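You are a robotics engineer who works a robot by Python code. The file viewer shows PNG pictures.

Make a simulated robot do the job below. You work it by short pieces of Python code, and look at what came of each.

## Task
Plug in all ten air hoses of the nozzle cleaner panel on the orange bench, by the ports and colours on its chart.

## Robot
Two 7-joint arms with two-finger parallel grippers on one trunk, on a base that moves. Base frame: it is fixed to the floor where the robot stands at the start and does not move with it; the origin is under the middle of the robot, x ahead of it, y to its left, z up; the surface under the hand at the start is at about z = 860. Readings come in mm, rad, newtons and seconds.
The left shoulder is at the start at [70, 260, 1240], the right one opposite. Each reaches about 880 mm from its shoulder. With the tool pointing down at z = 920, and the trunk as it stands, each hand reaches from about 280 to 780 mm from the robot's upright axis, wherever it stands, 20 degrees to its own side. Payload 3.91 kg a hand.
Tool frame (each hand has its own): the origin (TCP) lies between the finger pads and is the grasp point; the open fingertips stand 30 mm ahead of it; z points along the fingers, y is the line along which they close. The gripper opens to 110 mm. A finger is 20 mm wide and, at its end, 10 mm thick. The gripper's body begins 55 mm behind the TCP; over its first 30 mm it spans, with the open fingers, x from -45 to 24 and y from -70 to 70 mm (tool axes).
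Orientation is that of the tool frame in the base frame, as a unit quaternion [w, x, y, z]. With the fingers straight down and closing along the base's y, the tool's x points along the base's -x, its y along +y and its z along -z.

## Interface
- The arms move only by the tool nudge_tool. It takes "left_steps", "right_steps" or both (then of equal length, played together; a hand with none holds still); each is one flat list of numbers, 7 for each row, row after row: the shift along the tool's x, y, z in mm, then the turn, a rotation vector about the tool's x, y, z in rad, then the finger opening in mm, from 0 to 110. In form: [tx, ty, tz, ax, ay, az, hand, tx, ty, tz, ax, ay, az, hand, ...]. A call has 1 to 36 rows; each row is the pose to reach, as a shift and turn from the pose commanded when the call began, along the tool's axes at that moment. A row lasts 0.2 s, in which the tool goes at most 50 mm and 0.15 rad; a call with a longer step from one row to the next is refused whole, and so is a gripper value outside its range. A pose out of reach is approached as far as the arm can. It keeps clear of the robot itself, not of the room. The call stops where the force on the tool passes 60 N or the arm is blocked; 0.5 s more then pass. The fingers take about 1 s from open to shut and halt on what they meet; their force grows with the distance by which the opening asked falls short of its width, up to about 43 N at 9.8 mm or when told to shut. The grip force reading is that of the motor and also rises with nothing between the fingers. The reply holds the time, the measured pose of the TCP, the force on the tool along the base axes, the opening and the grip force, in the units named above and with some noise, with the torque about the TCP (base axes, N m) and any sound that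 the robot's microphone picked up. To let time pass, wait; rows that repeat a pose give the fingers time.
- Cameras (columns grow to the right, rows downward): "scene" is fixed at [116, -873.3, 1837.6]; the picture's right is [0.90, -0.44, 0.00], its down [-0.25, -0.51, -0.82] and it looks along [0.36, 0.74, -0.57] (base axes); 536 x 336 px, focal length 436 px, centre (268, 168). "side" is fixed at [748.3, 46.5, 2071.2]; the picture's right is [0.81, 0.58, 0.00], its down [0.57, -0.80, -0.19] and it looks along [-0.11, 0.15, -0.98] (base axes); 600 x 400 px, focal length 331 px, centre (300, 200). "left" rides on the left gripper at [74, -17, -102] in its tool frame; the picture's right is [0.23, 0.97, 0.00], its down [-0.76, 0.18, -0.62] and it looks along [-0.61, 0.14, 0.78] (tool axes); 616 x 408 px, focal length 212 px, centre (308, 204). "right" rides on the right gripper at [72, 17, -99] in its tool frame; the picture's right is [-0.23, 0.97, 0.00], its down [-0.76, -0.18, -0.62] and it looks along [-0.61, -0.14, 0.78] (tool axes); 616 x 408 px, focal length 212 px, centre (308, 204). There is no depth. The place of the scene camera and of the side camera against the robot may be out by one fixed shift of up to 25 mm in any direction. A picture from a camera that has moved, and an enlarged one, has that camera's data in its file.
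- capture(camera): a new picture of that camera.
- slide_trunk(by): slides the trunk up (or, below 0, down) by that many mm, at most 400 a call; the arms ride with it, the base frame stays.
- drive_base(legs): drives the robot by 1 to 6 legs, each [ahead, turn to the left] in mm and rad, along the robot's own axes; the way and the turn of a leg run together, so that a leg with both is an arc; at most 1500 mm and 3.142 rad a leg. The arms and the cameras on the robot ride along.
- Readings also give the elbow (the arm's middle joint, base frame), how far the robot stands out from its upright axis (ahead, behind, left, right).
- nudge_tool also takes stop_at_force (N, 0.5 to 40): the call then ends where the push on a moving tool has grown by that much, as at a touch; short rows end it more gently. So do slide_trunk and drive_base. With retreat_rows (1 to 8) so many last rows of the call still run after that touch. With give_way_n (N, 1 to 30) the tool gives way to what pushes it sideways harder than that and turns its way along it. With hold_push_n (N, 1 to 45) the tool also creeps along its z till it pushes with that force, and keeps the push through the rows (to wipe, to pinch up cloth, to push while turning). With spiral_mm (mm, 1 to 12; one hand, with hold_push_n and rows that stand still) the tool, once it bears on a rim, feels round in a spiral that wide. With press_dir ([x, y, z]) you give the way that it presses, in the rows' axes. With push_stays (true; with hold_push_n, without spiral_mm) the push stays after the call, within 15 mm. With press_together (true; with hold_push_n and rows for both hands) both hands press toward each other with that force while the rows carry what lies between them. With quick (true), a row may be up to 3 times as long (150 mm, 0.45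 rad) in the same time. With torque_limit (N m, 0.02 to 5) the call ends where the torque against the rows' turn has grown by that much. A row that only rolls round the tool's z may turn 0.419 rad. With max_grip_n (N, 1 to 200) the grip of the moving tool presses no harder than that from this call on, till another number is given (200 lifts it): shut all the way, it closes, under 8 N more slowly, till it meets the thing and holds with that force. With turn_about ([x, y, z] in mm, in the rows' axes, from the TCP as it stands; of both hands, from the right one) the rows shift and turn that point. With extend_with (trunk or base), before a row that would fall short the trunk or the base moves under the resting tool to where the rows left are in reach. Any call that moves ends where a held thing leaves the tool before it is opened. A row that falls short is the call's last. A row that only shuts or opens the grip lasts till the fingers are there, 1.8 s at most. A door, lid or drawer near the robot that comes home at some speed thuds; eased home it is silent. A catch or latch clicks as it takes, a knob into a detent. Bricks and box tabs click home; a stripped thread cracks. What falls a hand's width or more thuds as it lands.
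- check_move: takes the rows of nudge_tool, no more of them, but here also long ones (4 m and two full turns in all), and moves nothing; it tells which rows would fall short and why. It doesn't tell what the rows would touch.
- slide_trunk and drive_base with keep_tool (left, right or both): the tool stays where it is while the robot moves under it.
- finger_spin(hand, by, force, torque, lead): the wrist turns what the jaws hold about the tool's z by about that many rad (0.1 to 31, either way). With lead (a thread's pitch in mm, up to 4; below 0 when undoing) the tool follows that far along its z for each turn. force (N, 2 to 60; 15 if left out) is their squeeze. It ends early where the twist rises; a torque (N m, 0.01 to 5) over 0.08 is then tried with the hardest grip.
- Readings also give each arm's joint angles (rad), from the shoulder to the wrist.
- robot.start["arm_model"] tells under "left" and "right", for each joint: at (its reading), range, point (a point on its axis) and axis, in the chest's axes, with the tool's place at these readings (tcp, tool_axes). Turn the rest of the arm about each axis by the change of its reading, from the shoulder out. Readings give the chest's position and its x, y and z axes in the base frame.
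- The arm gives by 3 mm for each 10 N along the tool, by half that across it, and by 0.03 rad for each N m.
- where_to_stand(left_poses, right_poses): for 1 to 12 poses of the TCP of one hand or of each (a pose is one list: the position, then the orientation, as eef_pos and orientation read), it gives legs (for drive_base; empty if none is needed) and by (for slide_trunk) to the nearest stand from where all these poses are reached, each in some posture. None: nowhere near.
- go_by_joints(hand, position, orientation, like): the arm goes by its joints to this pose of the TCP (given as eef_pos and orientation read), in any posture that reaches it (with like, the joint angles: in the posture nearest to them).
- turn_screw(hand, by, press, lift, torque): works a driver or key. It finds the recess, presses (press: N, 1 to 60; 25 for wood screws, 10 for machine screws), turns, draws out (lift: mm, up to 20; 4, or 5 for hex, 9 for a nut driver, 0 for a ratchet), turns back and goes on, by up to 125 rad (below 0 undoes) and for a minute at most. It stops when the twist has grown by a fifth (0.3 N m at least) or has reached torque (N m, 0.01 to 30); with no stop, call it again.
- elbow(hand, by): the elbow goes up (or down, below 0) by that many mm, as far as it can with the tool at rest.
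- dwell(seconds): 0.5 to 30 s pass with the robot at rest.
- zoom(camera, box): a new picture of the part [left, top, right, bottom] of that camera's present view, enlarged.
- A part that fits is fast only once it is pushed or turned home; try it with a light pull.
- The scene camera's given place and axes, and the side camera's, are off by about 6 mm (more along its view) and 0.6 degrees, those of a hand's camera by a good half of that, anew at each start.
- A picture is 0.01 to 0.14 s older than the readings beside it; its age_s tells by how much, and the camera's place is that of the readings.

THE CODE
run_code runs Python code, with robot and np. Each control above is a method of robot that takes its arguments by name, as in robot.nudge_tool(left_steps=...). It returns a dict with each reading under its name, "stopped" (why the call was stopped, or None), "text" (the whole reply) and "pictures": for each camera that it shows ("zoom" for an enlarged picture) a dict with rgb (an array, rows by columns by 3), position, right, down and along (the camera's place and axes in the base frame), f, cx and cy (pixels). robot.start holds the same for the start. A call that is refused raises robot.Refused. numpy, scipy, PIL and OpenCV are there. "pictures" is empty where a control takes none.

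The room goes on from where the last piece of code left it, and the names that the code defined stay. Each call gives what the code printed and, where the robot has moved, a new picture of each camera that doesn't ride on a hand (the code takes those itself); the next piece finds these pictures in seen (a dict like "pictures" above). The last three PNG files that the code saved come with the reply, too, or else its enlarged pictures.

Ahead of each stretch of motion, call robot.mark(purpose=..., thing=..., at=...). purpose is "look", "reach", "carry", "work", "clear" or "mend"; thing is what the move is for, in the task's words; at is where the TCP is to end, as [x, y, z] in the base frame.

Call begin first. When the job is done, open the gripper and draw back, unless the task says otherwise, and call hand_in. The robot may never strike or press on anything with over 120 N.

Request:
begin()

```text
The code runs in /workdir/runs/start0.
time: 0.0
left_eef_pos: [373.4, 460.0, 1312.8]
left_orientation: [0.0, 0.0, 1.0, 0.001]
left_wrist_force: [-0.4, 0.3, -0.1]
left_ft_torque: [-0.01, -0.04, 0.0]
left_opening: 110.0
left_grip_force: 0.1
left_joint angles: [-0.056, 2.522, 0.267, 1.836, -1.37, 0.944, 2.105]
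left_elbow: [117.1, 470.6, 1552.4]
right_eef_pos: [314.6, 36.2, 1359.0]
right_orientation: [0.0, 0.0, 1.0, 0.0]
right_wrist_force: [0.9, 0.1, -0.1]
right_ft_torque: [-0.02, 0.03, 0.0]
right_opening: 110.0
right_grip_force: 0.1
right_joint angles: [2.691, -0.045, -1.602, 1.614, -1.356, 1.11, -2.939]
right_elbow: [234.2, -211.3, 1577.2]
trunk travel left (down, up): [-750.0, 190.0]
robot x, y, heading: [1.7, -0.9, 0.002]
stands out: [426.0, 284.0, 553.0, 323.0]
chest position: [0.4, 0.9, 1240.0]
chest axes: [[1.0, 0.0, -0.0001], [0.0, 1.0, -0.0002], [0.0001, 0.0002, 1.0]]
at 0 s; pictures: scene, side
```

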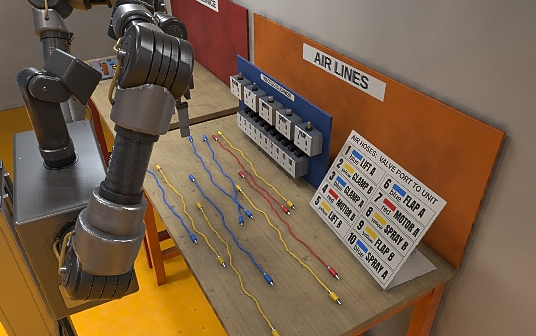

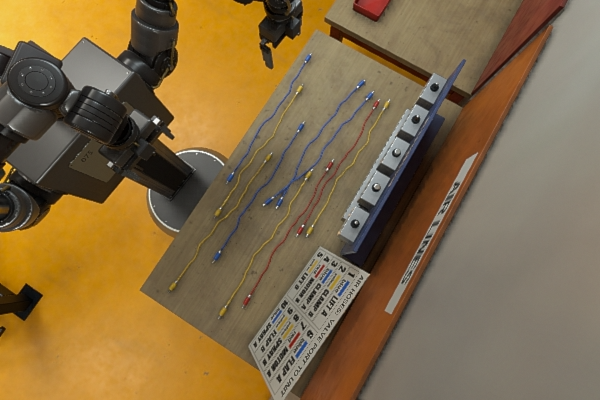

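```python
import numpy as np, json
from PIL import Image
print(robot.start.keys())
print(json.dumps(robot.start['arm_model'], default=lambda o: o.tolist() if hasattr(o,'tolist') else str(o)))
z=robot.zoom(camera='scene', box=[300,120,450,300])
print(z.keys(), z['text'])
p=z['pictures']['zoom']; print({k:(v if k!='rgb' else v.shape) for k,v in p.items()})
Image.fromarray(p['rgb']).save('a.png')
z=robot.zoom(camera='scene', box=[220,60,340,190])
Image.fromarray(z['pictures']['zoom']['rgb']).save('b.png')
```

```text
dict_keys(['stopped', 'text', 'time', 'left_eef_pos', 'left_orientation', 'left_wrist_force', 'left_ft_torque', 'left_opening', 'left_grip_force', 'left_joint angles', 'left_elbow', 'right_eef_pos', 'right_orientation', 'right_wrist_force', 'right_ft_torque', 'right_opening', 'right_grip_force', 'right_joint angles', 'right_elbow', 'trunk travel left (down, up)', 'robot x, y, heading', 'stands out', 'chest position', 'chest axes', 'pictures', 'arm_model'])
{"left": {"at": [-0.0562, 2.52165, 0.26738, 1.83539, -1.36991, 0.94457, 2.10469], "range": [[-1.15192, 2.96706], [-0.40143, 2.56563], [-2.56563, 2.56563], [0.03491, 2.51327], [-1.46608, 1.46608], [-2.00713, 2.00713], [-3.00197, 3.00197]], "point": [[69.9, 187.5, 0.1], [69.9, 259.9, 0.1], [75.1, 325.8, 92.4], [117.3, 473.0, 310.8], [341.4, 405.2, 308.8], [373.4, 459.3, 263.4], [373.4, 459.3, 208.4]], "axis": [[0.0, -1.0, -0.0002], [0.9984, 0.0, -0.0561], [-0.0457, -0.5808, -0.8128], [0.2324, 0.7851, -0.5741], [-0.2981, -0.5043, -0.8104], [-0.8609, 0.5089, 0.0], [-0.0001, -0.0002, 1.0]], "slides": [false, false, false, false, false, false, false], "tcp": [373.4, 459.3, 73.4], "tool_axes": [[-1.0, 0.0, -0.0001], [0.0, 1.0, 0.0002], [0.0001, 0.0002, -1.0]]}, "right": {"at": [2.6913, -0.0459, -1.60256, 1.61373, -1.3563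, 1.11055, -2.93948], "range": [[-1.15192, 2.96706], [-0.40143, 2.56563], [-2.56563, 2.56563], [0.03491, 2.51327], [-1.46608, 1.46608], [-2.00713, 2.00713], [-3.00197, 3.00197]], "point": [[69.9, -188.0, 0.0], [69.9, -260.4, 0.0], [119.2, -255.2, 102.1], [234.6, -212.2, 338.7], [245.8, 21.6, 344.8], [313.9, 35.7, 310.4], [313.9, 35.7, 255.4]], "axis": [[0.0, -1.0, -0.0002], [0.9003, 0.0001, -0.4352], [0.4347, 0.0457, 0.8994], [-0.9005, 0.0317, 0.4337], [0.4347, 0.0885, 0.8962], [-0.2014, 0.9795, 0.001], [0.0004, 0.0011, -1.0]], "slides": [false, false, false, false, false, false, false], "tcp": [314.0, 35.9, 120.4], "tool_axes": [[-1.0, -0.0007, -0.0004], [-0.0007, 1.0, 0.0011], [0.0004, 0.0011, -1.0]]}}
dict_keys(['stopped', 'text', '1.87 times; it has an f, cx and cy of its own', 'pictures']) 1.87 times; it has an f, cx and cy of its own
{'position': array([ 116. , -873.3, 1837.6]), 'right': array([ 0.899, -0.438,  0.   ]), 'down': array([-0.2476, -0.5082, -0.8249]), 'along': array([ 0.3613,  0.7416, -0.5653]), 'f': 813.3, 'cx': 68.3, 'cy': 89.6, 'age_s': 0.051, 'rgb': (336, 536, 3)}
at 0 s; pictures: a.png, b.png
```

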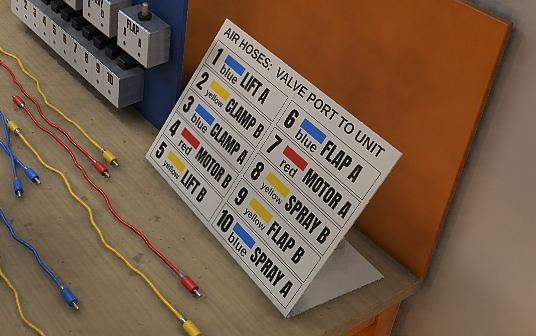

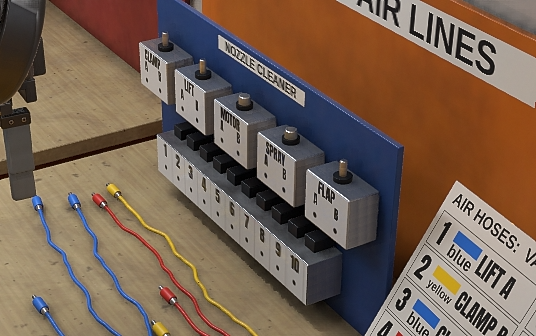

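```python
def zz(cam, box, name=None, up=2):
    z=robot.zoom(camera=cam, box=[float(b) for b in box]); p=z['pictures']['zoom']
    if name:
        im=Image.fromarray(p['rgb']); im=im.resize((im.width*up,im.height*up),Image.LANCZOS); im.save(name)
    return p
Z={}
Z['s1']=zz('scene',[222,70,302,130],'a.png')
Z['s2']=zz('scene',[255,110,335,180],'b.png')
Z['s3']=zz('scene',[305,125,455,295],'c.png')
for k,p in Z.items(): print(k,p['f'],p['cx'],p['cy'])
```

```text
s1 2439.9 301.6 548.8
s2 2091.3 138.4 278.4
s3 861.1 46.6 85.0
at 0 s; pictures: a.png, b.png, c.png
```

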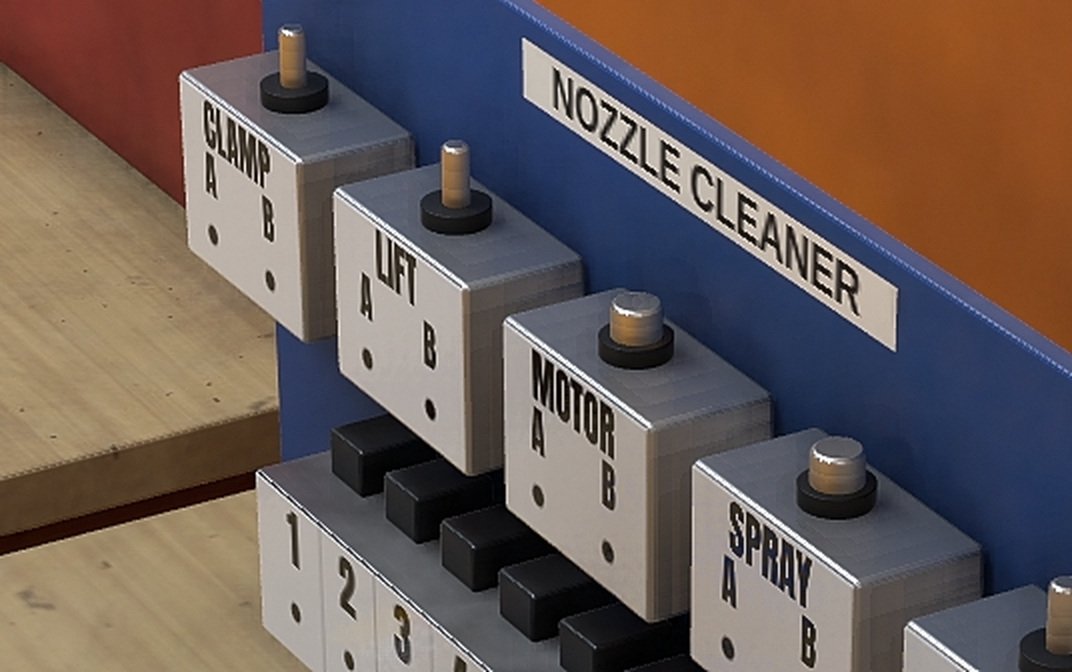

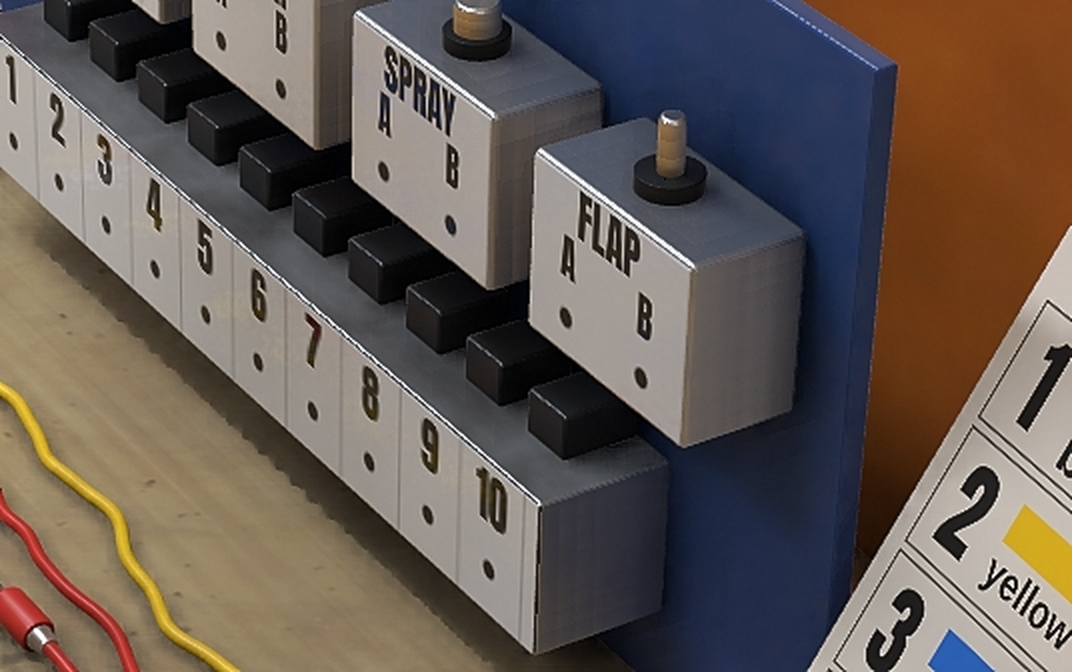

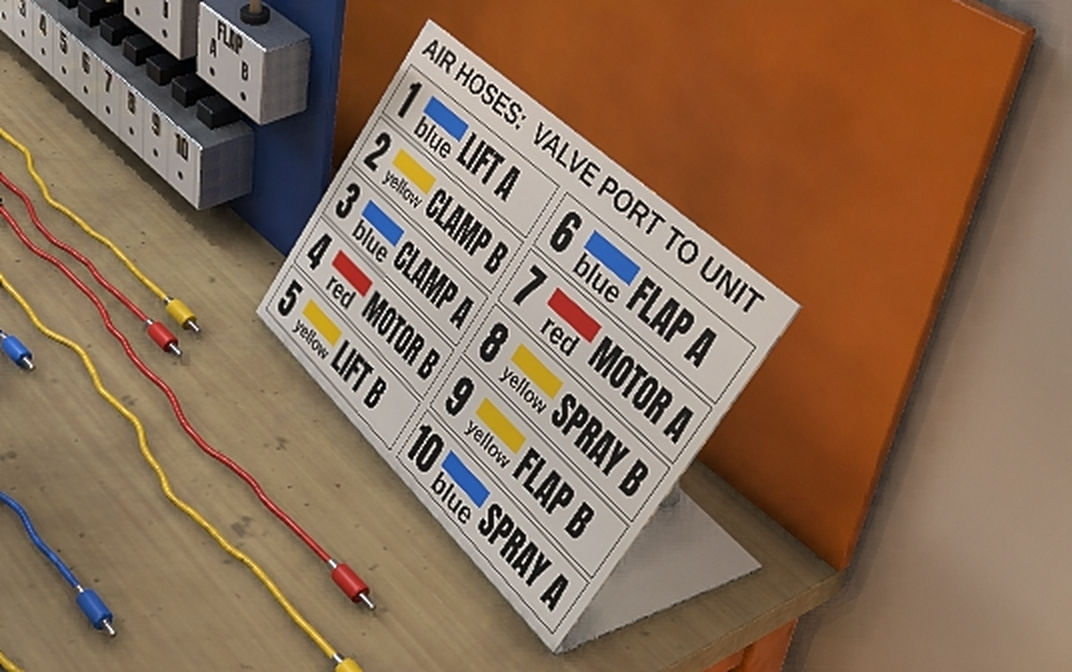

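```python
Z['t1']=zz('side',[200,40,420,190],'a.png')
Z['t2']=zz('side',[150,170,380,330],'b.png')
Z['t3']=zz('side',[290,60,470,270],'c.png')
for k,p in Z.items(): print(k,p['f'],p['cx'],p['cy'], p['position'],p['right'],p['down'],p['along'])
```

```text
s1 2439.9 301.6 548.8 [ 116.  -873.3 1837.6] [ 0.899 -0.438  0.   ] [-0.2476 -0.5082 -0.8249] [ 0.3613  0.7416 -0.5653]
s2 2091.3 138.4 278.4 [ 116.  -873.3 1837.6] [ 0.899 -0.438  0.   ] [-0.2476 -0.5082 -0.8249] [ 0.3613  0.7416 -0.5653]
s3 861.1 46.6 85.0 [ 116.  -873.3 1837.6] [ 0.899 -0.438  0.   ] [-0.2476 -0.5082 -0.8249] [ 0.3613  0.7416 -0.5653]
t1 883.2 273.3 426.7 [ 748.3   46.5 2071.2] [0.8149 0.5795 0.    ] [ 0.5693 -0.8005 -0.1873] [-0.1086  0.1526 -0.9823]
t2 828.0 387.5 75.0 [ 748.3   46.5 2071.2] [0.8149 0.5795 0.    ] [ 0.5693 -0.8005 -0.1873] [-0.1086  0.1526 -0.9823]
t3 630.9 147.6 266.7 [ 748.3   46.5 2071.2] [0.8149 0.5795 0.    ] [ 0.5693 -0.8005 -0.1873] [-0.1086  0.1526 -0.9823]
at 0 s; pictures: a.png, b.png, c.png
```

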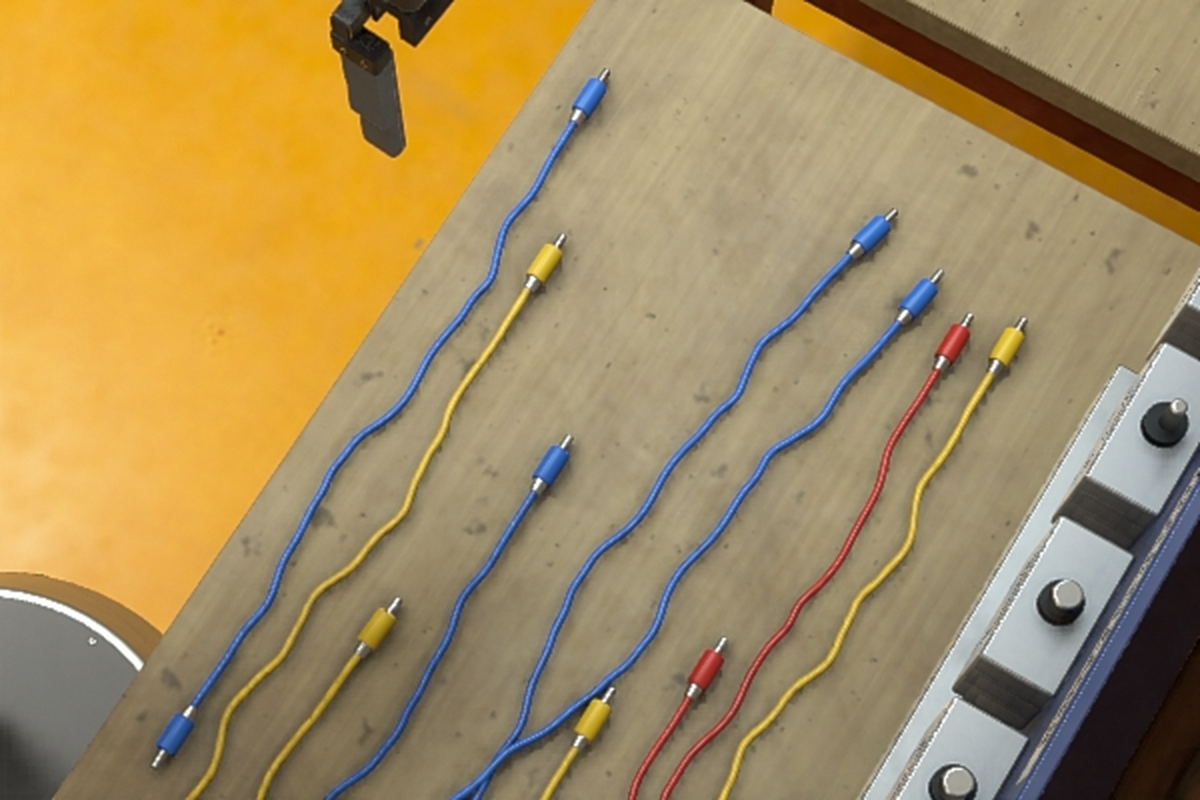

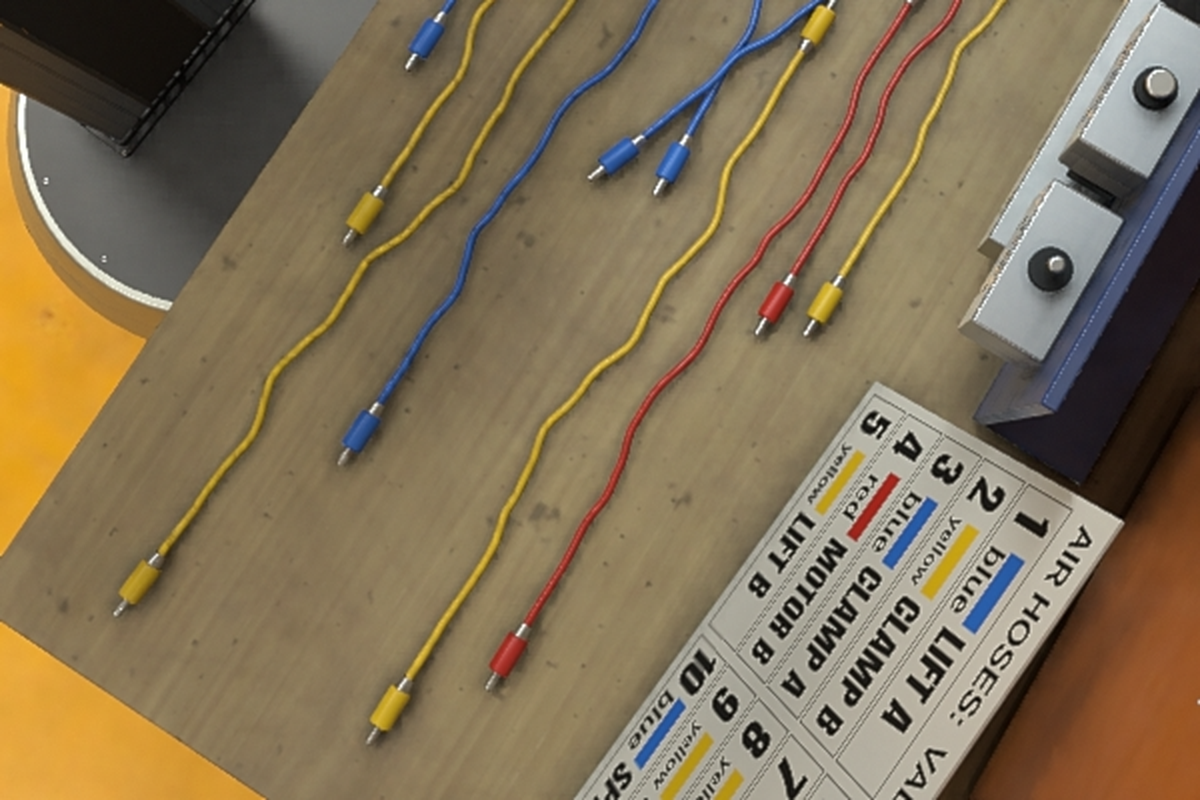

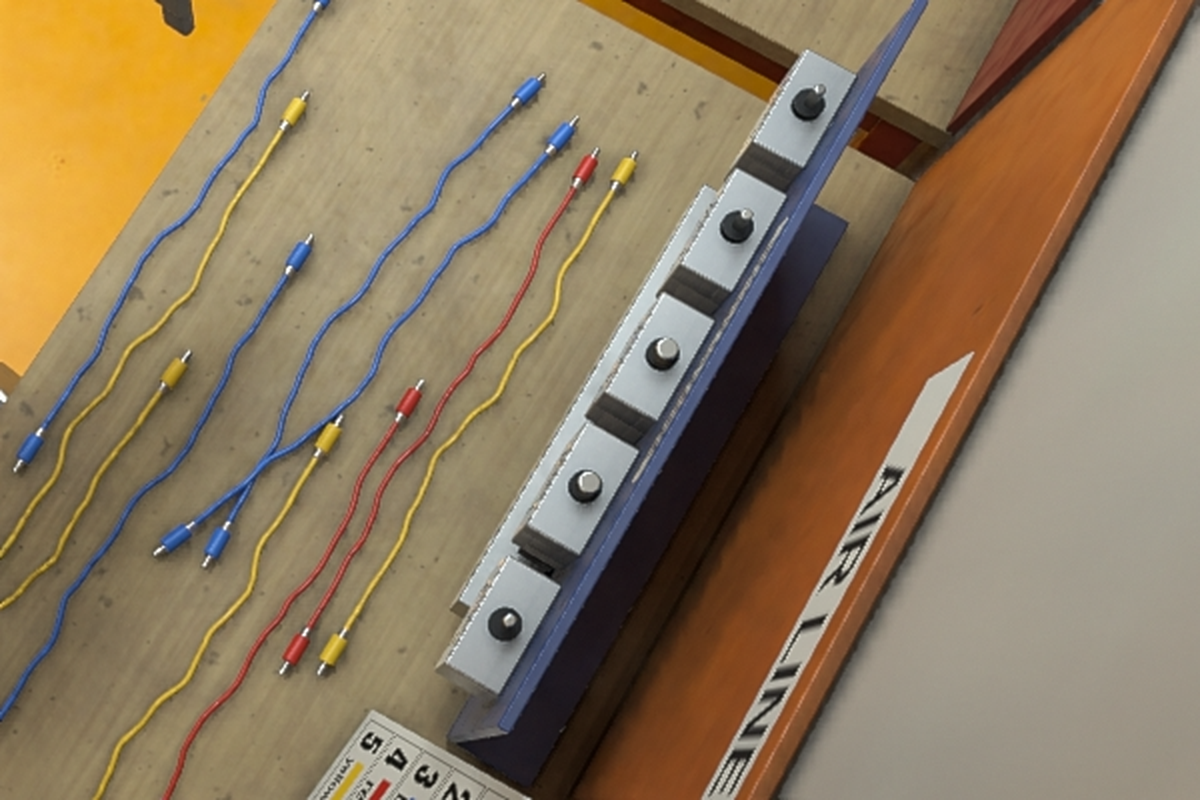

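```python
from scipy.spatial.transform import Rotation as Rot
from scipy.optimize import least_squares
import cv2
np.set_printoptions(precision=2,suppress=True,linewidth=160)
def ray(p,u,v):
    d=np.array(p['along'])+np.array(p['right'])*(u-p['cx'])/p['f']+np.array(p['down'])*(v-p['cy'])/p['f']
    return np.array(p['position'],float), d/np.linalg.norm(d)
def proj(p,X):
    d=np.asarray(X,float)-p['position']
    z=d@p['along']
    return np.stack([p['cx']+p['f']*(d@p['right'])/z, p['cy']+p['f']*(d@p['down'])/z],-1)
def onz(p,u,v,z):
    o,d=ray(p,u,v); return o+d*(z-o[2])/d[2]
def onplane(p,u,v,P,n):
    o,d=ray(p,u,v); return o+d*((np.array(P)-o)@n)/(d@n)
def tri(rays):
    A=np.zeros((3,3));b=np.zeros(3)
    for o,d in rays:
        M=np.eye(3)-np.outer(d,d);A+=M;b+=M@o
    X=np.linalg.solve(A,b)
    return X,[float(np.linalg.norm(np.cross(X-o,d))) for o,d in rays]
# unit knob tops
for nm,s,sz,t in [('clamp',(291,31),'s1',(819,89)),('lift',(455,147),'s1',(746,214)),('motor',(636,304),'s1',(666,349)),('spray',(838,450),'s1',(589,483)),('flap',(672,118),'s2',(509,620))]:
    print(nm,tri([ray(Z[sz],s[0]/2,s[1]/2),ray(Z['t3'],t[0]/2,t[1]/2)]))
print('flap corner',tri([ray(Z['s2'],695/2,266/2),ray(Z['t3'],440/2,665/2)]))
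print('clamp corner',tri([ray(Z['s1'],181/2,74/2),ray(Z['t3'],806/2,50/2)]))
print('valve corner L',tri([ray(Z['s1'],258/2,471/2),ray(Z['t3'],704/2,185/2)]))
print('valve corner R',tri([ray(Z['s2'],540/2,504/2),ray(Z['t3'],452/2,606/2)]))
print('yellow plug',tri([ray(Z['s3'],181/2,312/2),ray(Z['t2'],825/2,302/2)]))
print('red plug',tri([ray(Z['s3'],162/2,336/2),ray(Z['t2'],776/2,301/2)]))
print('red plug2',tri([ray(Z['s3'],350/2,581/2),ray(Z['t2'],508/2,654/2)]))
print('blue plug2',tri([ray(Z['s3'],95/2,608/2),ray(Z['t2'],360/2,430/2)]))
p=zz('side',[335,170,401,214],'a.png'); 
p=zz('scene',[270,190,310,220],'b.png');
for c in ['left','right']:
    r=robot.capture(camera=c); 
    print(r.keys())
    globals()['P'+c]=r['pictures'][c]
Image.fromarray(np.hstack([Pleft['rgb'],Pright['rgb']])).save('c.png')
```

```text
clamp (array([ 775.76,  742.4 , 1129.64]), [3.1230193815585703, 3.123019381558808])
lift (array([ 784.55,  613.45, 1131.68]), [2.899008995614589, 2.899008995614668])
motor (array([ 793.24,  484.93, 1123.24]), [2.89638921885965, 2.896389218859339])
spray (array([ 802.85,  358.55, 1123.83]), [2.671322519183491, 2.671322519183516])
flap (array([ 811.11,  232.01, 1134.5 ]), [2.0689192886496803, 2.0689192886497656])
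flap corner (array([ 789.47,  177.72, 1108.7 ]), [1.6655514388872505, 1.665551438887101])
clamp corner (array([ 748.89,  789.41, 1099.61]), [3.4600737994724065, 3.4600737994721973])
valve corner L (array([743.85, 715.88, 964.68]), [2.8322415379773687, 2.8322415379773713])
valve corner R (array([773.63, 245.59, 974.2 ]), [3.3026079080560056, 3.3026079080563493])
yellow plug (array([709.16, 163.46, 867.61]), [1.0997220249077055, 1.0997220249076691])
red plug (array([679.59, 143.56, 865.71]), [1.104081073149551, 1.1040810731496415])
red plug2 (array([ 671.07, -167.1 ,  867.84]), [0.02932558023091238, 0.029325580230938463])
blue plug2 (array([ 491.06, -105.81,  865.63]), [0.28139331438051496, 0.28139331438050796])
dict_keys(['stopped', 'text', 'taken', 'pictures'])
dict_keys(['stopped', 'text', 'taken', 'pictures'])
at 0 s; pictures: a.png, b.png, c.png
```

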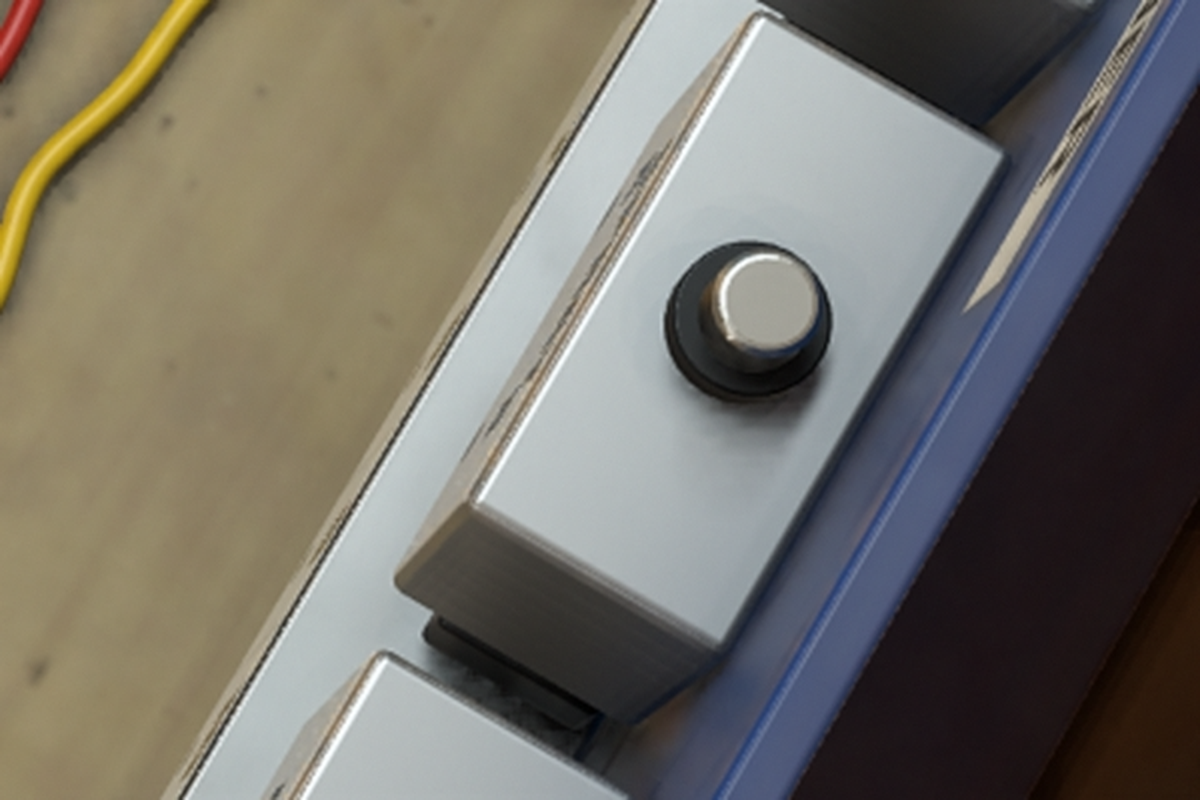

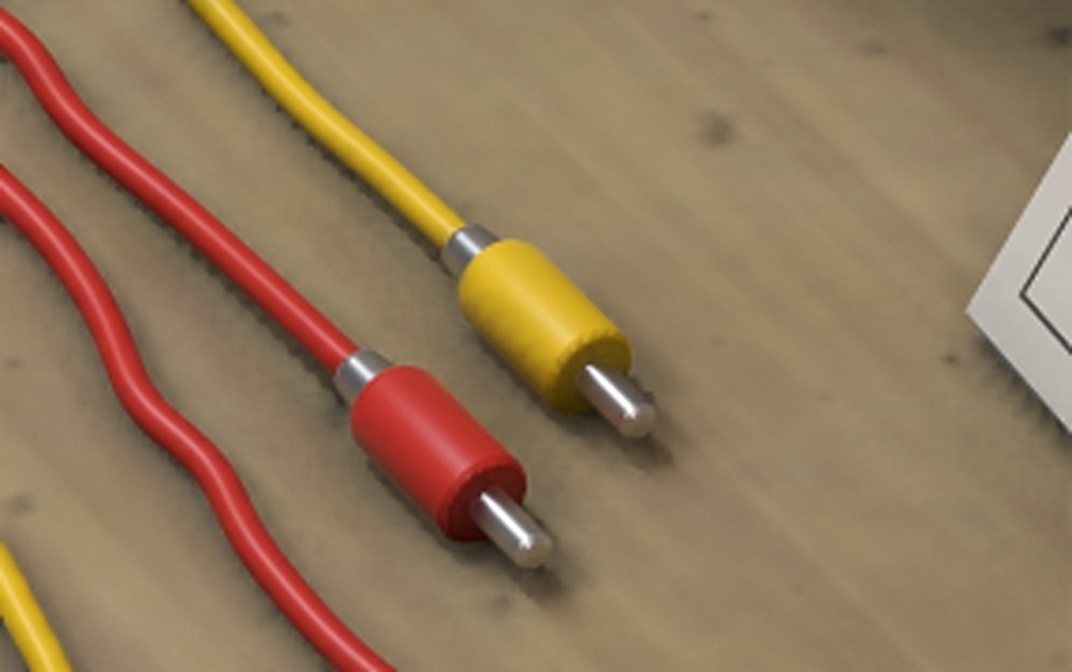

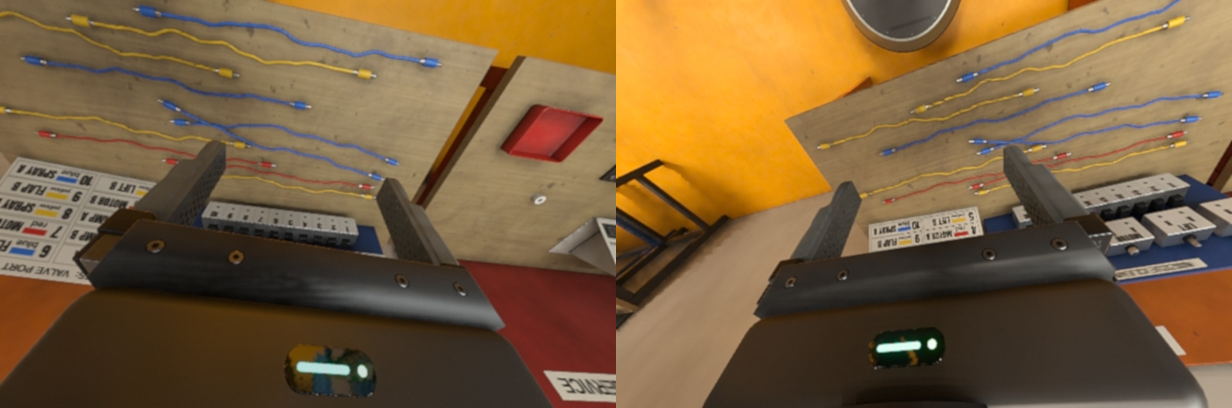

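```python
import time
S0=robot.start['pictures']
for uv in [(140,290),(316,31),(466,108)]:
    print(uv,onz(S0['side'],*uv,860))
print('chart',onz(Z['t2'],875/2,381/2,862), onz(Z['s3'],258/2,312/2,862), onz(Z['s3'],556/2,651/2,862))
print('chart top',tri([ray(Z['s3'],429/2,20/2),ray(Z['t2'],1124/2,517/2)]))
p=zz('scene',[140,70,230,145],'a.png')
p=zz('left',[120,130,260,230],'b.png')
p=zz('side',[230,0,330,80],'c.png')
```

```text
(140, 290) [ 340.85 -357.8   860.  ]
(316, 31) [256.94 851.11 860.  ]
(466, 108) [932.79 912.85 860.  ]
chart [772.31 137.55 862.  ] [773.64 139.99 862.  ] [ 770.41 -282.36  862.  ]
chart top (array([ 922.31,  136.97, 1125.58]), [1.0132840293458962, 1.0132840293456296])
at 0 s; pictures: a.png, b.png, c.png
```

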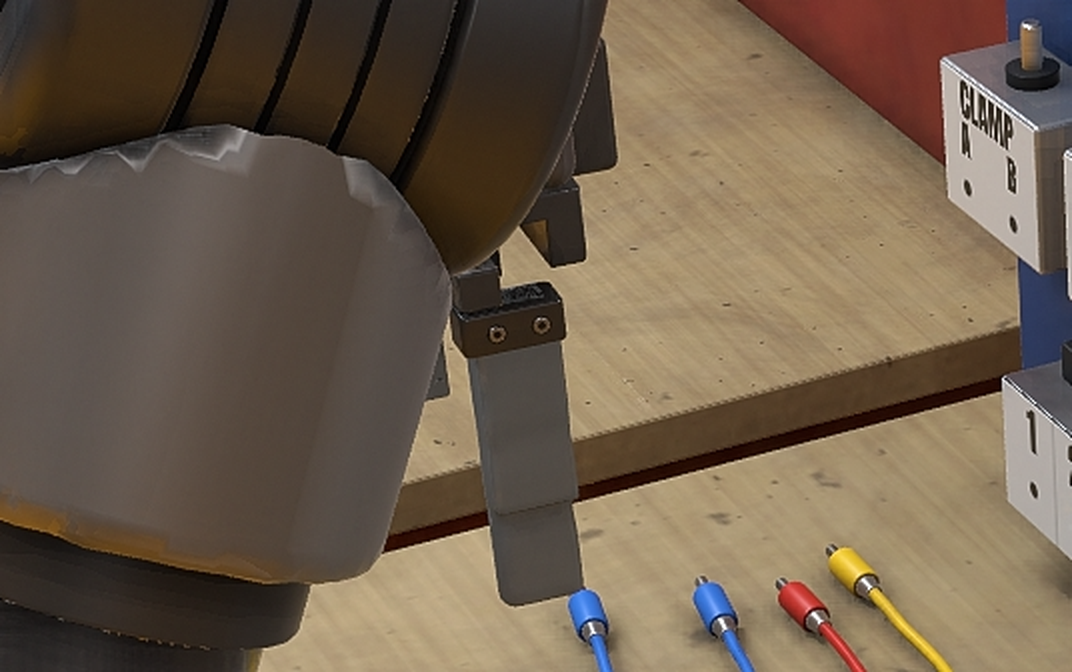

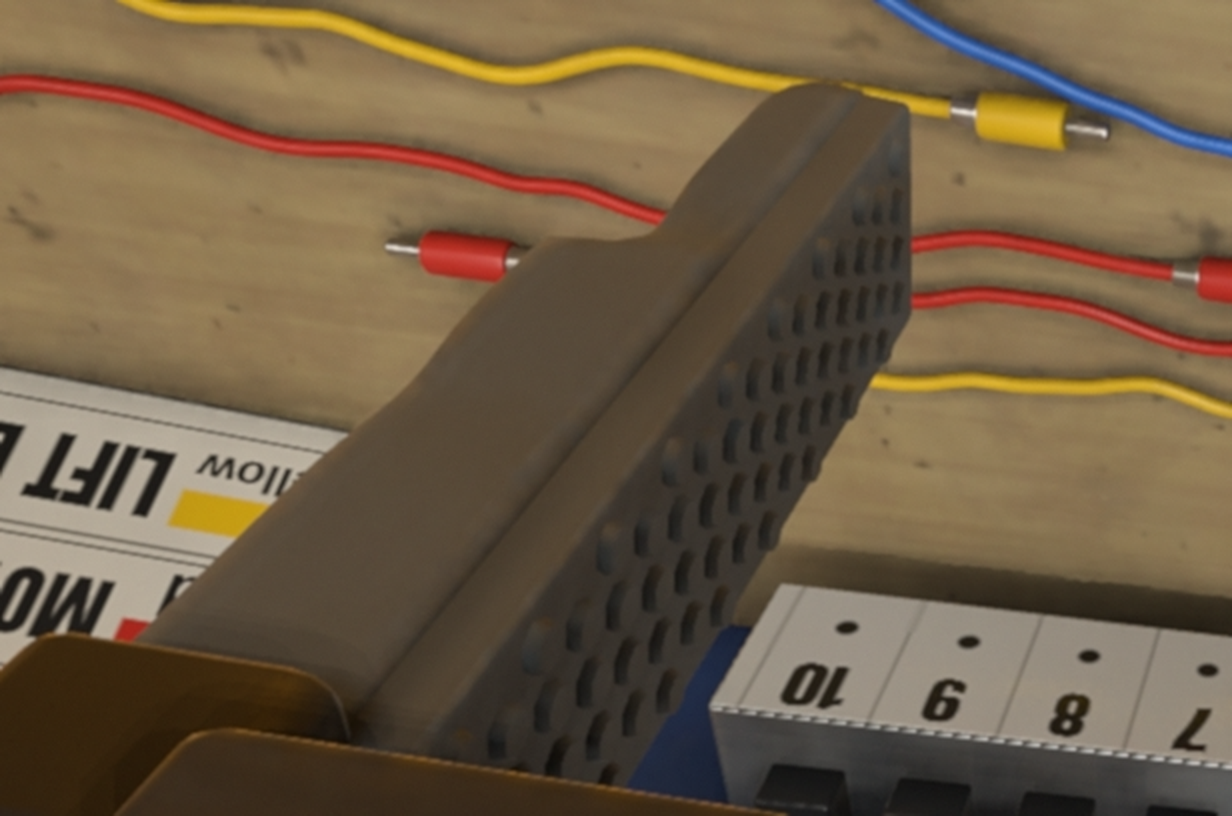

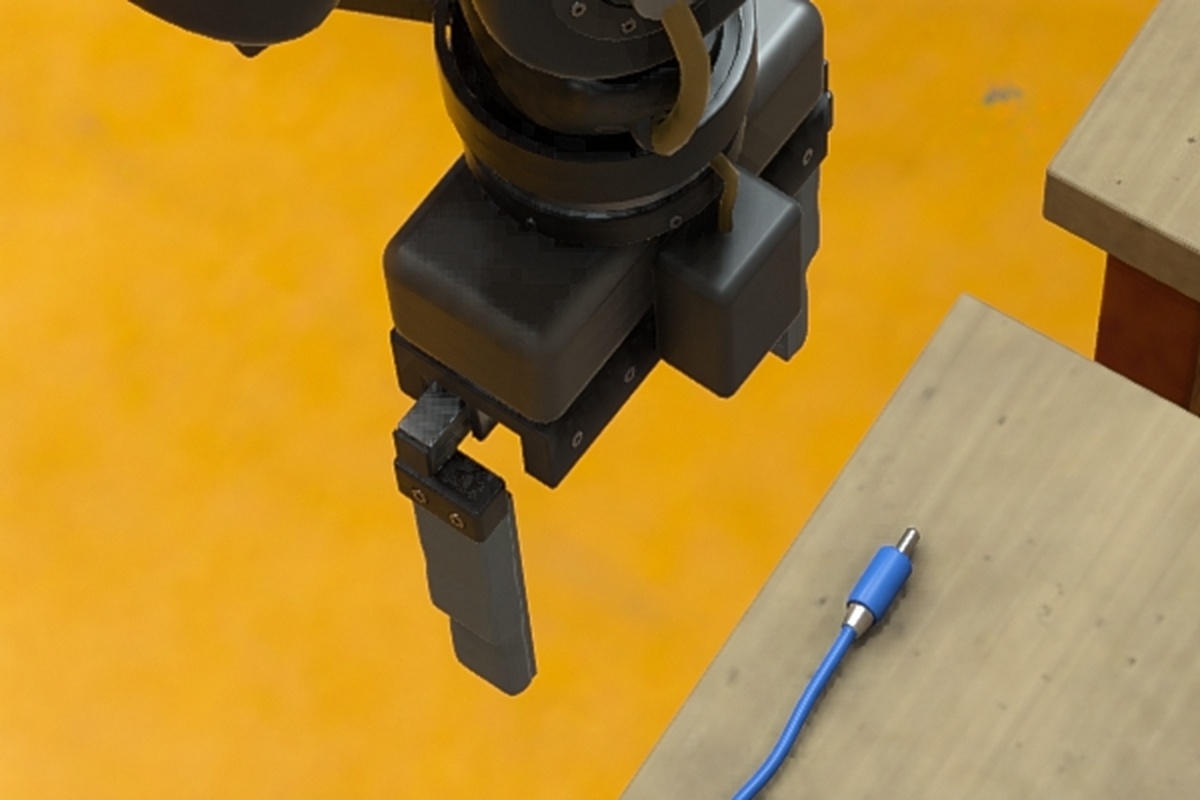

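```python
HOSE={ # name: colour, left plug px (picture), right plug px
 'H1':('yellow',('t1',1007,346),('t2',825,302)),
 'H2':('red',('t1',953,343),('t2',776,301)),
 'H3':('red',('t1',707,668),('t2',508,654)),
 'H4':('yellow',('t1',594,719),('t2',389,708)),
 'H5':('blue',('t1',919,297),('t2',618,156)),
 'H6':('blue',('t1',872,233),('t2',672,162)),
 'H7':('blue',('t1',551,464),('t2',360,430)),
 'H8':('yellow',('t1',377,627),('t2',140,582)),
 'H9':('yellow',('t1',544,262),('t2',365,213)),
 'H10':('blue',('t1',590,96),('t1',175,735))}
PL={}
for h,(c,l,r) in HOSE.items():
    for e,q,yw in (('L',l,np.pi/2),('R',r,-np.pi/2)):
        X=onz(Z[q[0]],q[1]/2,q[2]/2,868); PL[h+e]=dict(c=c,X=X,yaw=yw)
def cmask(rgb,c):
    hsv=cv2.cvtColor(cv2.GaussianBlur(rgb,(0,0),0.8),cv2.COLOR_RGB2HSV).astype(int);H,S,V=hsv[...,0],hsv[...,1],hsv[...,2]
    if c=='blue': m=(H>100)&(H<122)&(S>110)&(V>45)
    elif c=='red': m=((H<7)|(H>170))&(S>125)&(V>45)
    else: m=(H>17)&(H<32)&(S>150)&(V>70)
    return m.astype(np.uint8)
CAMW={'scene':(536,336),'side':(600,400),'left':(616,408),'right':(616,408)}
def full(cam): return robot.capture(camera=cam)['pictures'][cam]
def zoom_at(cam,uv,mag=6):
    W,H=CAMW[cam];w,h=W/mag,H/mag
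    l=min(max(uv[0]-w/2,0),W-w);t=min(max(uv[1]-h/2,0),H-h)
    return zz(cam,[l,t,l+w,t+h])
ANG=np.linspace(0,2*np.pi,24,endpoint=False);DIRS=np.stack([np.cos(ANG),np.sin(ANG)],1)
def blob(p,c,X,uv=None):
    m=cmask(p['rgb'],c); s=p['f']/((X-p['position'])@p['along'])
    m=cv2.morphologyEx(m,cv2.MORPH_CLOSE,np.ones((3,3),np.uint8))
    k=int(10*s)|1
    mo=cv2.morphologyEx(m,cv2.MORPH_OPEN,cv2.getStructuringElement(cv2.MORPH_ELLIPSE,(k,k)))
    n,lab,st,ce=cv2.connectedComponentsWithStats(mo)
    if n<2: return None
    if uv is None: uv=proj(p,X)
    i=1+np.argmin(np.linalg.norm(ce[1:]-uv,axis=1))
    if np.linalg.norm(ce[i]-uv)>30*s: return None
    kk=int(3*s)|1
    mm=cv2.dilate((lab==i).astype(np.uint8),cv2.getStructuringElement(cv2.MORPH_ELLIPSE,(kk+2,kk+2)))&m
    ys,xs=np.nonzero(mm);pts=np.stack([xs,ys],1)+0.5
    return dict(sup=(pts@DIRS.T).max(0)+0.5,ce=pts.mean(0),s=s,hull=cv2.convexHull(np.stack([xs,ys],1).astype(np.int32)),area=len(xs)/s/s)
F={c:full(c) for c in CAMW}
OBS=[];tiles=[]
for cam in CAMW:
    for k,pl in PL.items():
        uv=proj(F[cam],pl['X']);W,H=CAMW[cam]
        if not(5<uv[0]<W-5 and 5<uv[1]<H-5): continue
        p=zoom_at(cam,uv); b=blob(p,pl['c'],pl['X'])
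        if b is None: continue
        OBS.append((cam,k,{q:p[q] for q in p if q!='rgb'},b))
        im=p['rgb'].copy();cv2.polylines(im,[b['hull']],True,(0,255,0),1)
        t=cv2.getRectSubPix(im,(130,130),tuple(map(float,b['ce'])));cv2.putText(t,f"{cam[:2]} {k} {len(OBS)-1}",(2,12),0,0.4,(255,255,255),1);tiles.append(t)
while len(tiles)%11: tiles.append(np.zeros_like(tiles[0]))
Image.fromarray(np.vstack([np.hstack(tiles[i:i+11]) for i in range(0,len(tiles),11)])).save('a.png')
print(len(OBS))
```

```text
70
at 0 s; pictures: a.png
```

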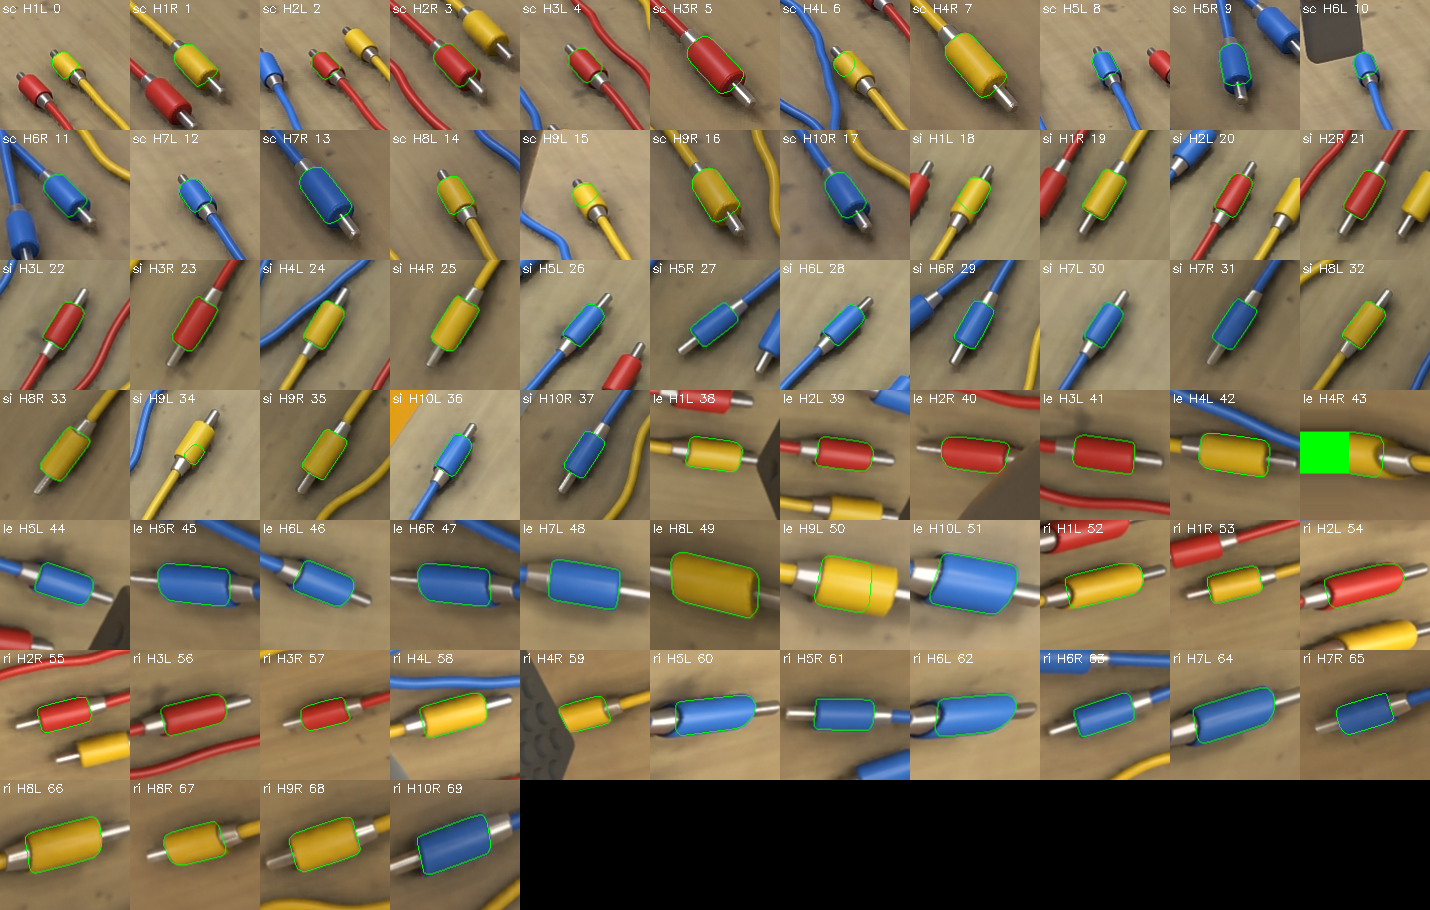

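```python
# first guess of holes from the scene picture on the face plane
n0=np.array([-np.cos(0.068),-np.sin(0.068),0])
hs={'1':('s1',296,612),'2':('s2',59,182),'3':('s2',106,225),'4':('s2',155,269),'5':('s2',205,314),'6':('s2',258,361),'7':('s2',312,411),'8':('s2',369,461),'9':('s2',428,514),'10':('s2',489,569),
'CLAMP A':('s1',213,235),'CLAMP B':('s1',270,280),'LIFT A':('s1',367,358),'LIFT B':('s1',431,409),'MOTOR A':('s1',538,495),'MOTOR B':('s1',608,551),'SPRAY A':('s2',384,171),'SPRAY B':('s2',450,225),'FLAP A':('s2',566,318),'FLAP B':('s2',641,377)}
H0={}
for k,(z,u,v) in hs.items():
    P0=[758.7,480,970] if k.isdigit() else [769,483,1104]
    H0[k]=onplane(Z[z],u/2,v/2,P0,n0); print(k,H0[k])
def hole_px(p,X,rad=14,uv=None):
    s=p['f']/((X-p['position'])@p['along'])
    if uv is None: uv=proj(p,X)
    g=cv2.GaussianBlur(p['rgb'].astype(np.float32).mean(2),(0,0),max(0.7,0.3*s))
    R=int(rad*s+8*s);u0,v0=int(uv[0]),int(uv[1])
    a,b=max(v0-R,0),max(u0-R,0);sub=g[a:v0+R,b:u0+R]
    if sub.size<20: return None
    bg=np.percentile(sub,60);m=(sub<0.62*bg).astype(np.uint8)
    n,lab,st,ce=cv2.connectedComponentsWithStats(m);best=None
    for i in range(1,n):
        A=st[i,4]/s/s
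        if st[i,0]==0 or st[i,1]==0 or st[i,0]+st[i,2]>=sub.shape[1] or st[i,1]+st[i,3]>=sub.shape[0]: continue
        if not 5<A<110 or max(st[i,2],st[i,3])>14*s or st[i,4]<0.55*st[i,2]*st[i,3]: continue
        c=ce[i]+[b+.5,a+.5];d=np.linalg.norm(c-uv)/s
        if d<rad and(best is None or d<best[0]): best=(d,c,A,st[i,2]/s,st[i,3]/s)
    return best
HOBS=[];tiles=[]
for cam in ['scene','left','right']:
    for k,X in H0.items():
        uv=proj(F[cam],X);W,H=CAMW[cam]
        if not(5<uv[0]<W-5 and 5<uv[1]<H-5): continue
        p=zoom_at(cam,uv); b=hole_px(p,X,rad=18)
        if b is None: continue
        HOBS.append((cam,k,{q:p[q] for q in p if q!='rgb'},b[1]))
        im=p['rgb'].copy();cv2.circle(im,tuple(np.round(b[1]).astype(int)),1,(0,255,0),1)
        t=cv2.getRectSubPix(im,(130,130),tuple(map(float,b[1])));cv2.putText(t,f"{cam[:2]} {k} {len(HOBS)-1}",(2,12),0,0.4,(255,0,0),1);tiles.append(t)
def sheet(tiles,name,n=11):
    tiles=list(tiles)
    while len(tiles)%n: tiles.append(np.zeros_like(tiles[0]))
    Image.fromarray(np.vstack([np.hstack(tiles[i:i+n]) for i in range(0,len(tiles),n)])).save(name)
sheet(tiles,'a.png')
```

```text
1 [744.35 690.68 915.69]
2 [747.41 645.71 916.04]
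3 [750.47 600.86 916.28]
4 [753.55 555.69 916.94]
5 [756.57 511.23 917.54]
6 [759.67 465.79 918.5 ]
7 [762.7  421.2  918.42]
8 [765.79 375.89 919.66]
9 [768.86 330.79 920.31]
10 [771.91 285.96 920.86]
CLAMP A [ 749.22  773.42 1040.36]
CLAMP B [ 752.58  724.04 1041.24]
LIFT A [ 758.02  644.2  1042.06]
LIFT B [ 761.43  594.16 1042.76]
MOTOR A [ 766.83  514.85 1043.59]
MOTOR B [ 770.18  465.69 1044.2 ]
SPRAY A [ 775.62  385.82 1045.09]
SPRAY B [ 778.91  337.49 1045.19]
FLAP A [ 784.36  257.44 1046.12]
FLAP B [ 787.68  208.77 1047.15]
at 0 s; pictures: a.png
```

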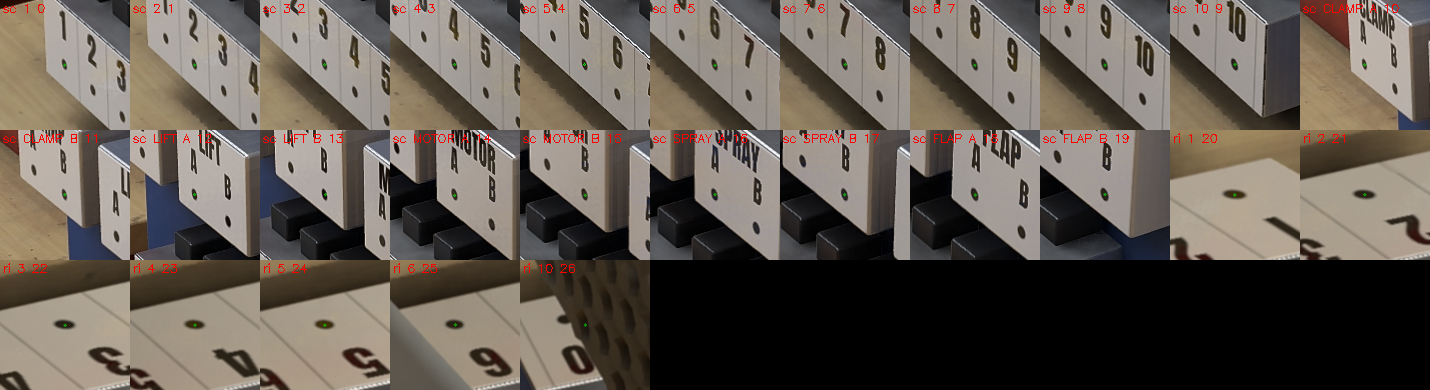

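```python
HOBS=HOBS[:26]
KEYS=list(PL)
def corr_cam(p,cam,c):
    # c: 6 numbers in the camera's own axes (shift mm, turn rad)
    B=np.stack([p['right'],p['down'],p['along']],1).astype(float)
    U,_,Vt=np.linalg.svd(B);B=U@Vt
    B2=B@Rot.from_rotvec(c[3:]).as_matrix()
    return dict(p,position=np.array(p['position'])+B@c[:3],right=B2[:,0],down=B2[:,1],along=B2[:,2])
TH=np.linspace(0,2*np.pi,48,endpoint=False)
def cyl_pts(C,a,R,L,bev=0.8):
    e1=np.cross(a,[0.123,0.05,1.]);e1/=np.linalg.norm(e1);e2=np.cross(a,e1)
    ring=np.outer(np.cos(TH),e1)+np.outer(np.sin(TH),e2)
    return np.vstack([C+a*s*(L/2-bev)+R*ring for s in(1,-1)]+[C+a*s*L/2+(R-bev)*ring for s in(1,-1)])
def sup_res(p,b,C,a,R,L):
    return ((proj(p,cyl_pts(C,a,R,L))@DIRS.T).max(0)-b['sup'])/b['s']
UN=['CLAMP','LIFT','MOTOR','SPRAY','FLAP']
def port_xyz(g,k):
    x0,y0,zv,psi,pv,du,dy,zu,pu,pab=g
    nx=np.array([np.cos(psi),np.sin(psi),0]);ny=np.array([-np.sin(psi),np.cos(psi),0])
    if k.isdigit(): return np.array([x0,y0,zv])+ny*(5.5-int(k))*pv
    u,ab=k.split();return np.array([x0,y0,zu])+nx*du+ny*(dy+(2-UN.index(u))*pu+(0.5 if ab=='A' else -0.5)*pab)
CN=['scene','side','left','right']
bad={6,15,18,34,43,50,59}
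def unpack(x):
    cams={c:x[6*i:6*i+6] for i,c in enumerate(CN)};sh=x[24:27];R,L,zc=x[27:30];g=x[30:40];pp=x[40:].reshape(-1,3)
    return cams,sh,R,L,zc,g,pp
def getcam(p,cam,cams,sh):
    q=corr_cam(p,cam,cams[cam])
    if cam in('scene','side'): q['position']=q['position']+sh
    return q
def resid(x):
    cams,sh,R,L,zc,g,pp=unpack(x);r=[]
    for i,(cam,k,p,b) in enumerate(OBS):
        if i in bad: continue
        X=pp[KEYS.index(k)]
        r.append(sup_res(getcam(p,cam,cams,sh),b,np.array([X[0],X[1],zc]),np.array([np.cos(X[2]),np.sin(X[2]),0]),R,L)/1.5)
    for cam,k,p,uv in HOBS:
        q=getcam(p,cam,cams,sh);X=port_xyz(g,k);s=q['f']/((X-q['position'])@q['along'])
        r.append((proj(q,X)-uv)/s/0.4)
    for c in CN:
        k=1 if c in('scene','side') else 0.55
        r.append(cams[c][:3]/(4*k));r.append(cams[c][3:]/(0.007*k))
    r.append(sh/12);r.append([(zc-R-860)/3,g[5]/20,g[6]/10])
    return np.concatenate(r)
x0=np.concatenate([np.zeros(27),[8.5,28,868],[758,488,918,0.068,45,10,0,1044,129,50],np.array([[*PL[k]['X'][:2],PL[k]['yaw']] for k in KEYS]).ravel()])
sol=least_squares(resid,x0,loss='soft_l1',x_scale='jac',max_nfev=30)
def report(sol):
    cams,sh,R,L,zc,g,pp=unpack(sol.x)
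    for c in CN: print(c,cams[c][:3],cams[c][3:]*1000)
    print('sh',sh,'R L zc',R,L,zc,'g',g,'psi',g[3],'rms',np.sqrt(np.mean(sol.fun**2)))
report(sol)
cams,sh,R_,L_,zc,g,pp=unpack(sol.x)
tiles=[]
for cam in ['left','right']:
    for k in H0:
        if any(o[0]==cam and o[1]==k for o in HOBS): continue
        X=port_xyz(g,k);uv=proj(getcam(F[cam],cam,cams,sh),X);W,H=CAMW[cam]
        if not(5<uv[0]<W-5 and 5<uv[1]<H-5): continue
        p=zoom_at(cam,uv); q=getcam(p,cam,cams,sh); b=hole_px(q,X,rad=10)
        im=p['rgb'].copy();c=proj(q,X);cv2.circle(im,tuple(np.round(c).astype(int)),1,(255,0,0),1)
        if b is not None:
            HOBS.append((cam,k,{q:p[q] for q in p if q!='rgb'},b[1]));cv2.circle(im,tuple(np.round(b[1]).astype(int)),1,(0,255,0),1)
        t=cv2.getRectSubPix(im,(130,130),tuple(map(float,c)));cv2.putText(t,f"{cam[:2]} {k} {len(HOBS)-1 if b else ''}",(2,12),0,0.4,(255,0,0),1);tiles.append(t)
sheet(tiles,'a.png')
```

```text
scene [0.88 0.85 3.51] [ 2.21 -1.69  0.19]
side [-4.14  0.05 -1.46] [ 2.34 -4.4  -6.25]
left [0.05 0.64 2.63] [ 0.54  0.17 -2.62]
right [-0.47  0.09 -5.76] [ 1.58 -4.67  0.62]
sh [-6.71 -8.2  -9.72] R L zc 7.185241748387043 26.32371732564328 866.2653321726783 g [ 744.78  470.21  918.46    0.08   43.97    9.02   -1.22 1044.24  125.7    47.79] psi 0.07737883452334064 rms 2.662039094012044
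at 0 s; pictures: a.png
```

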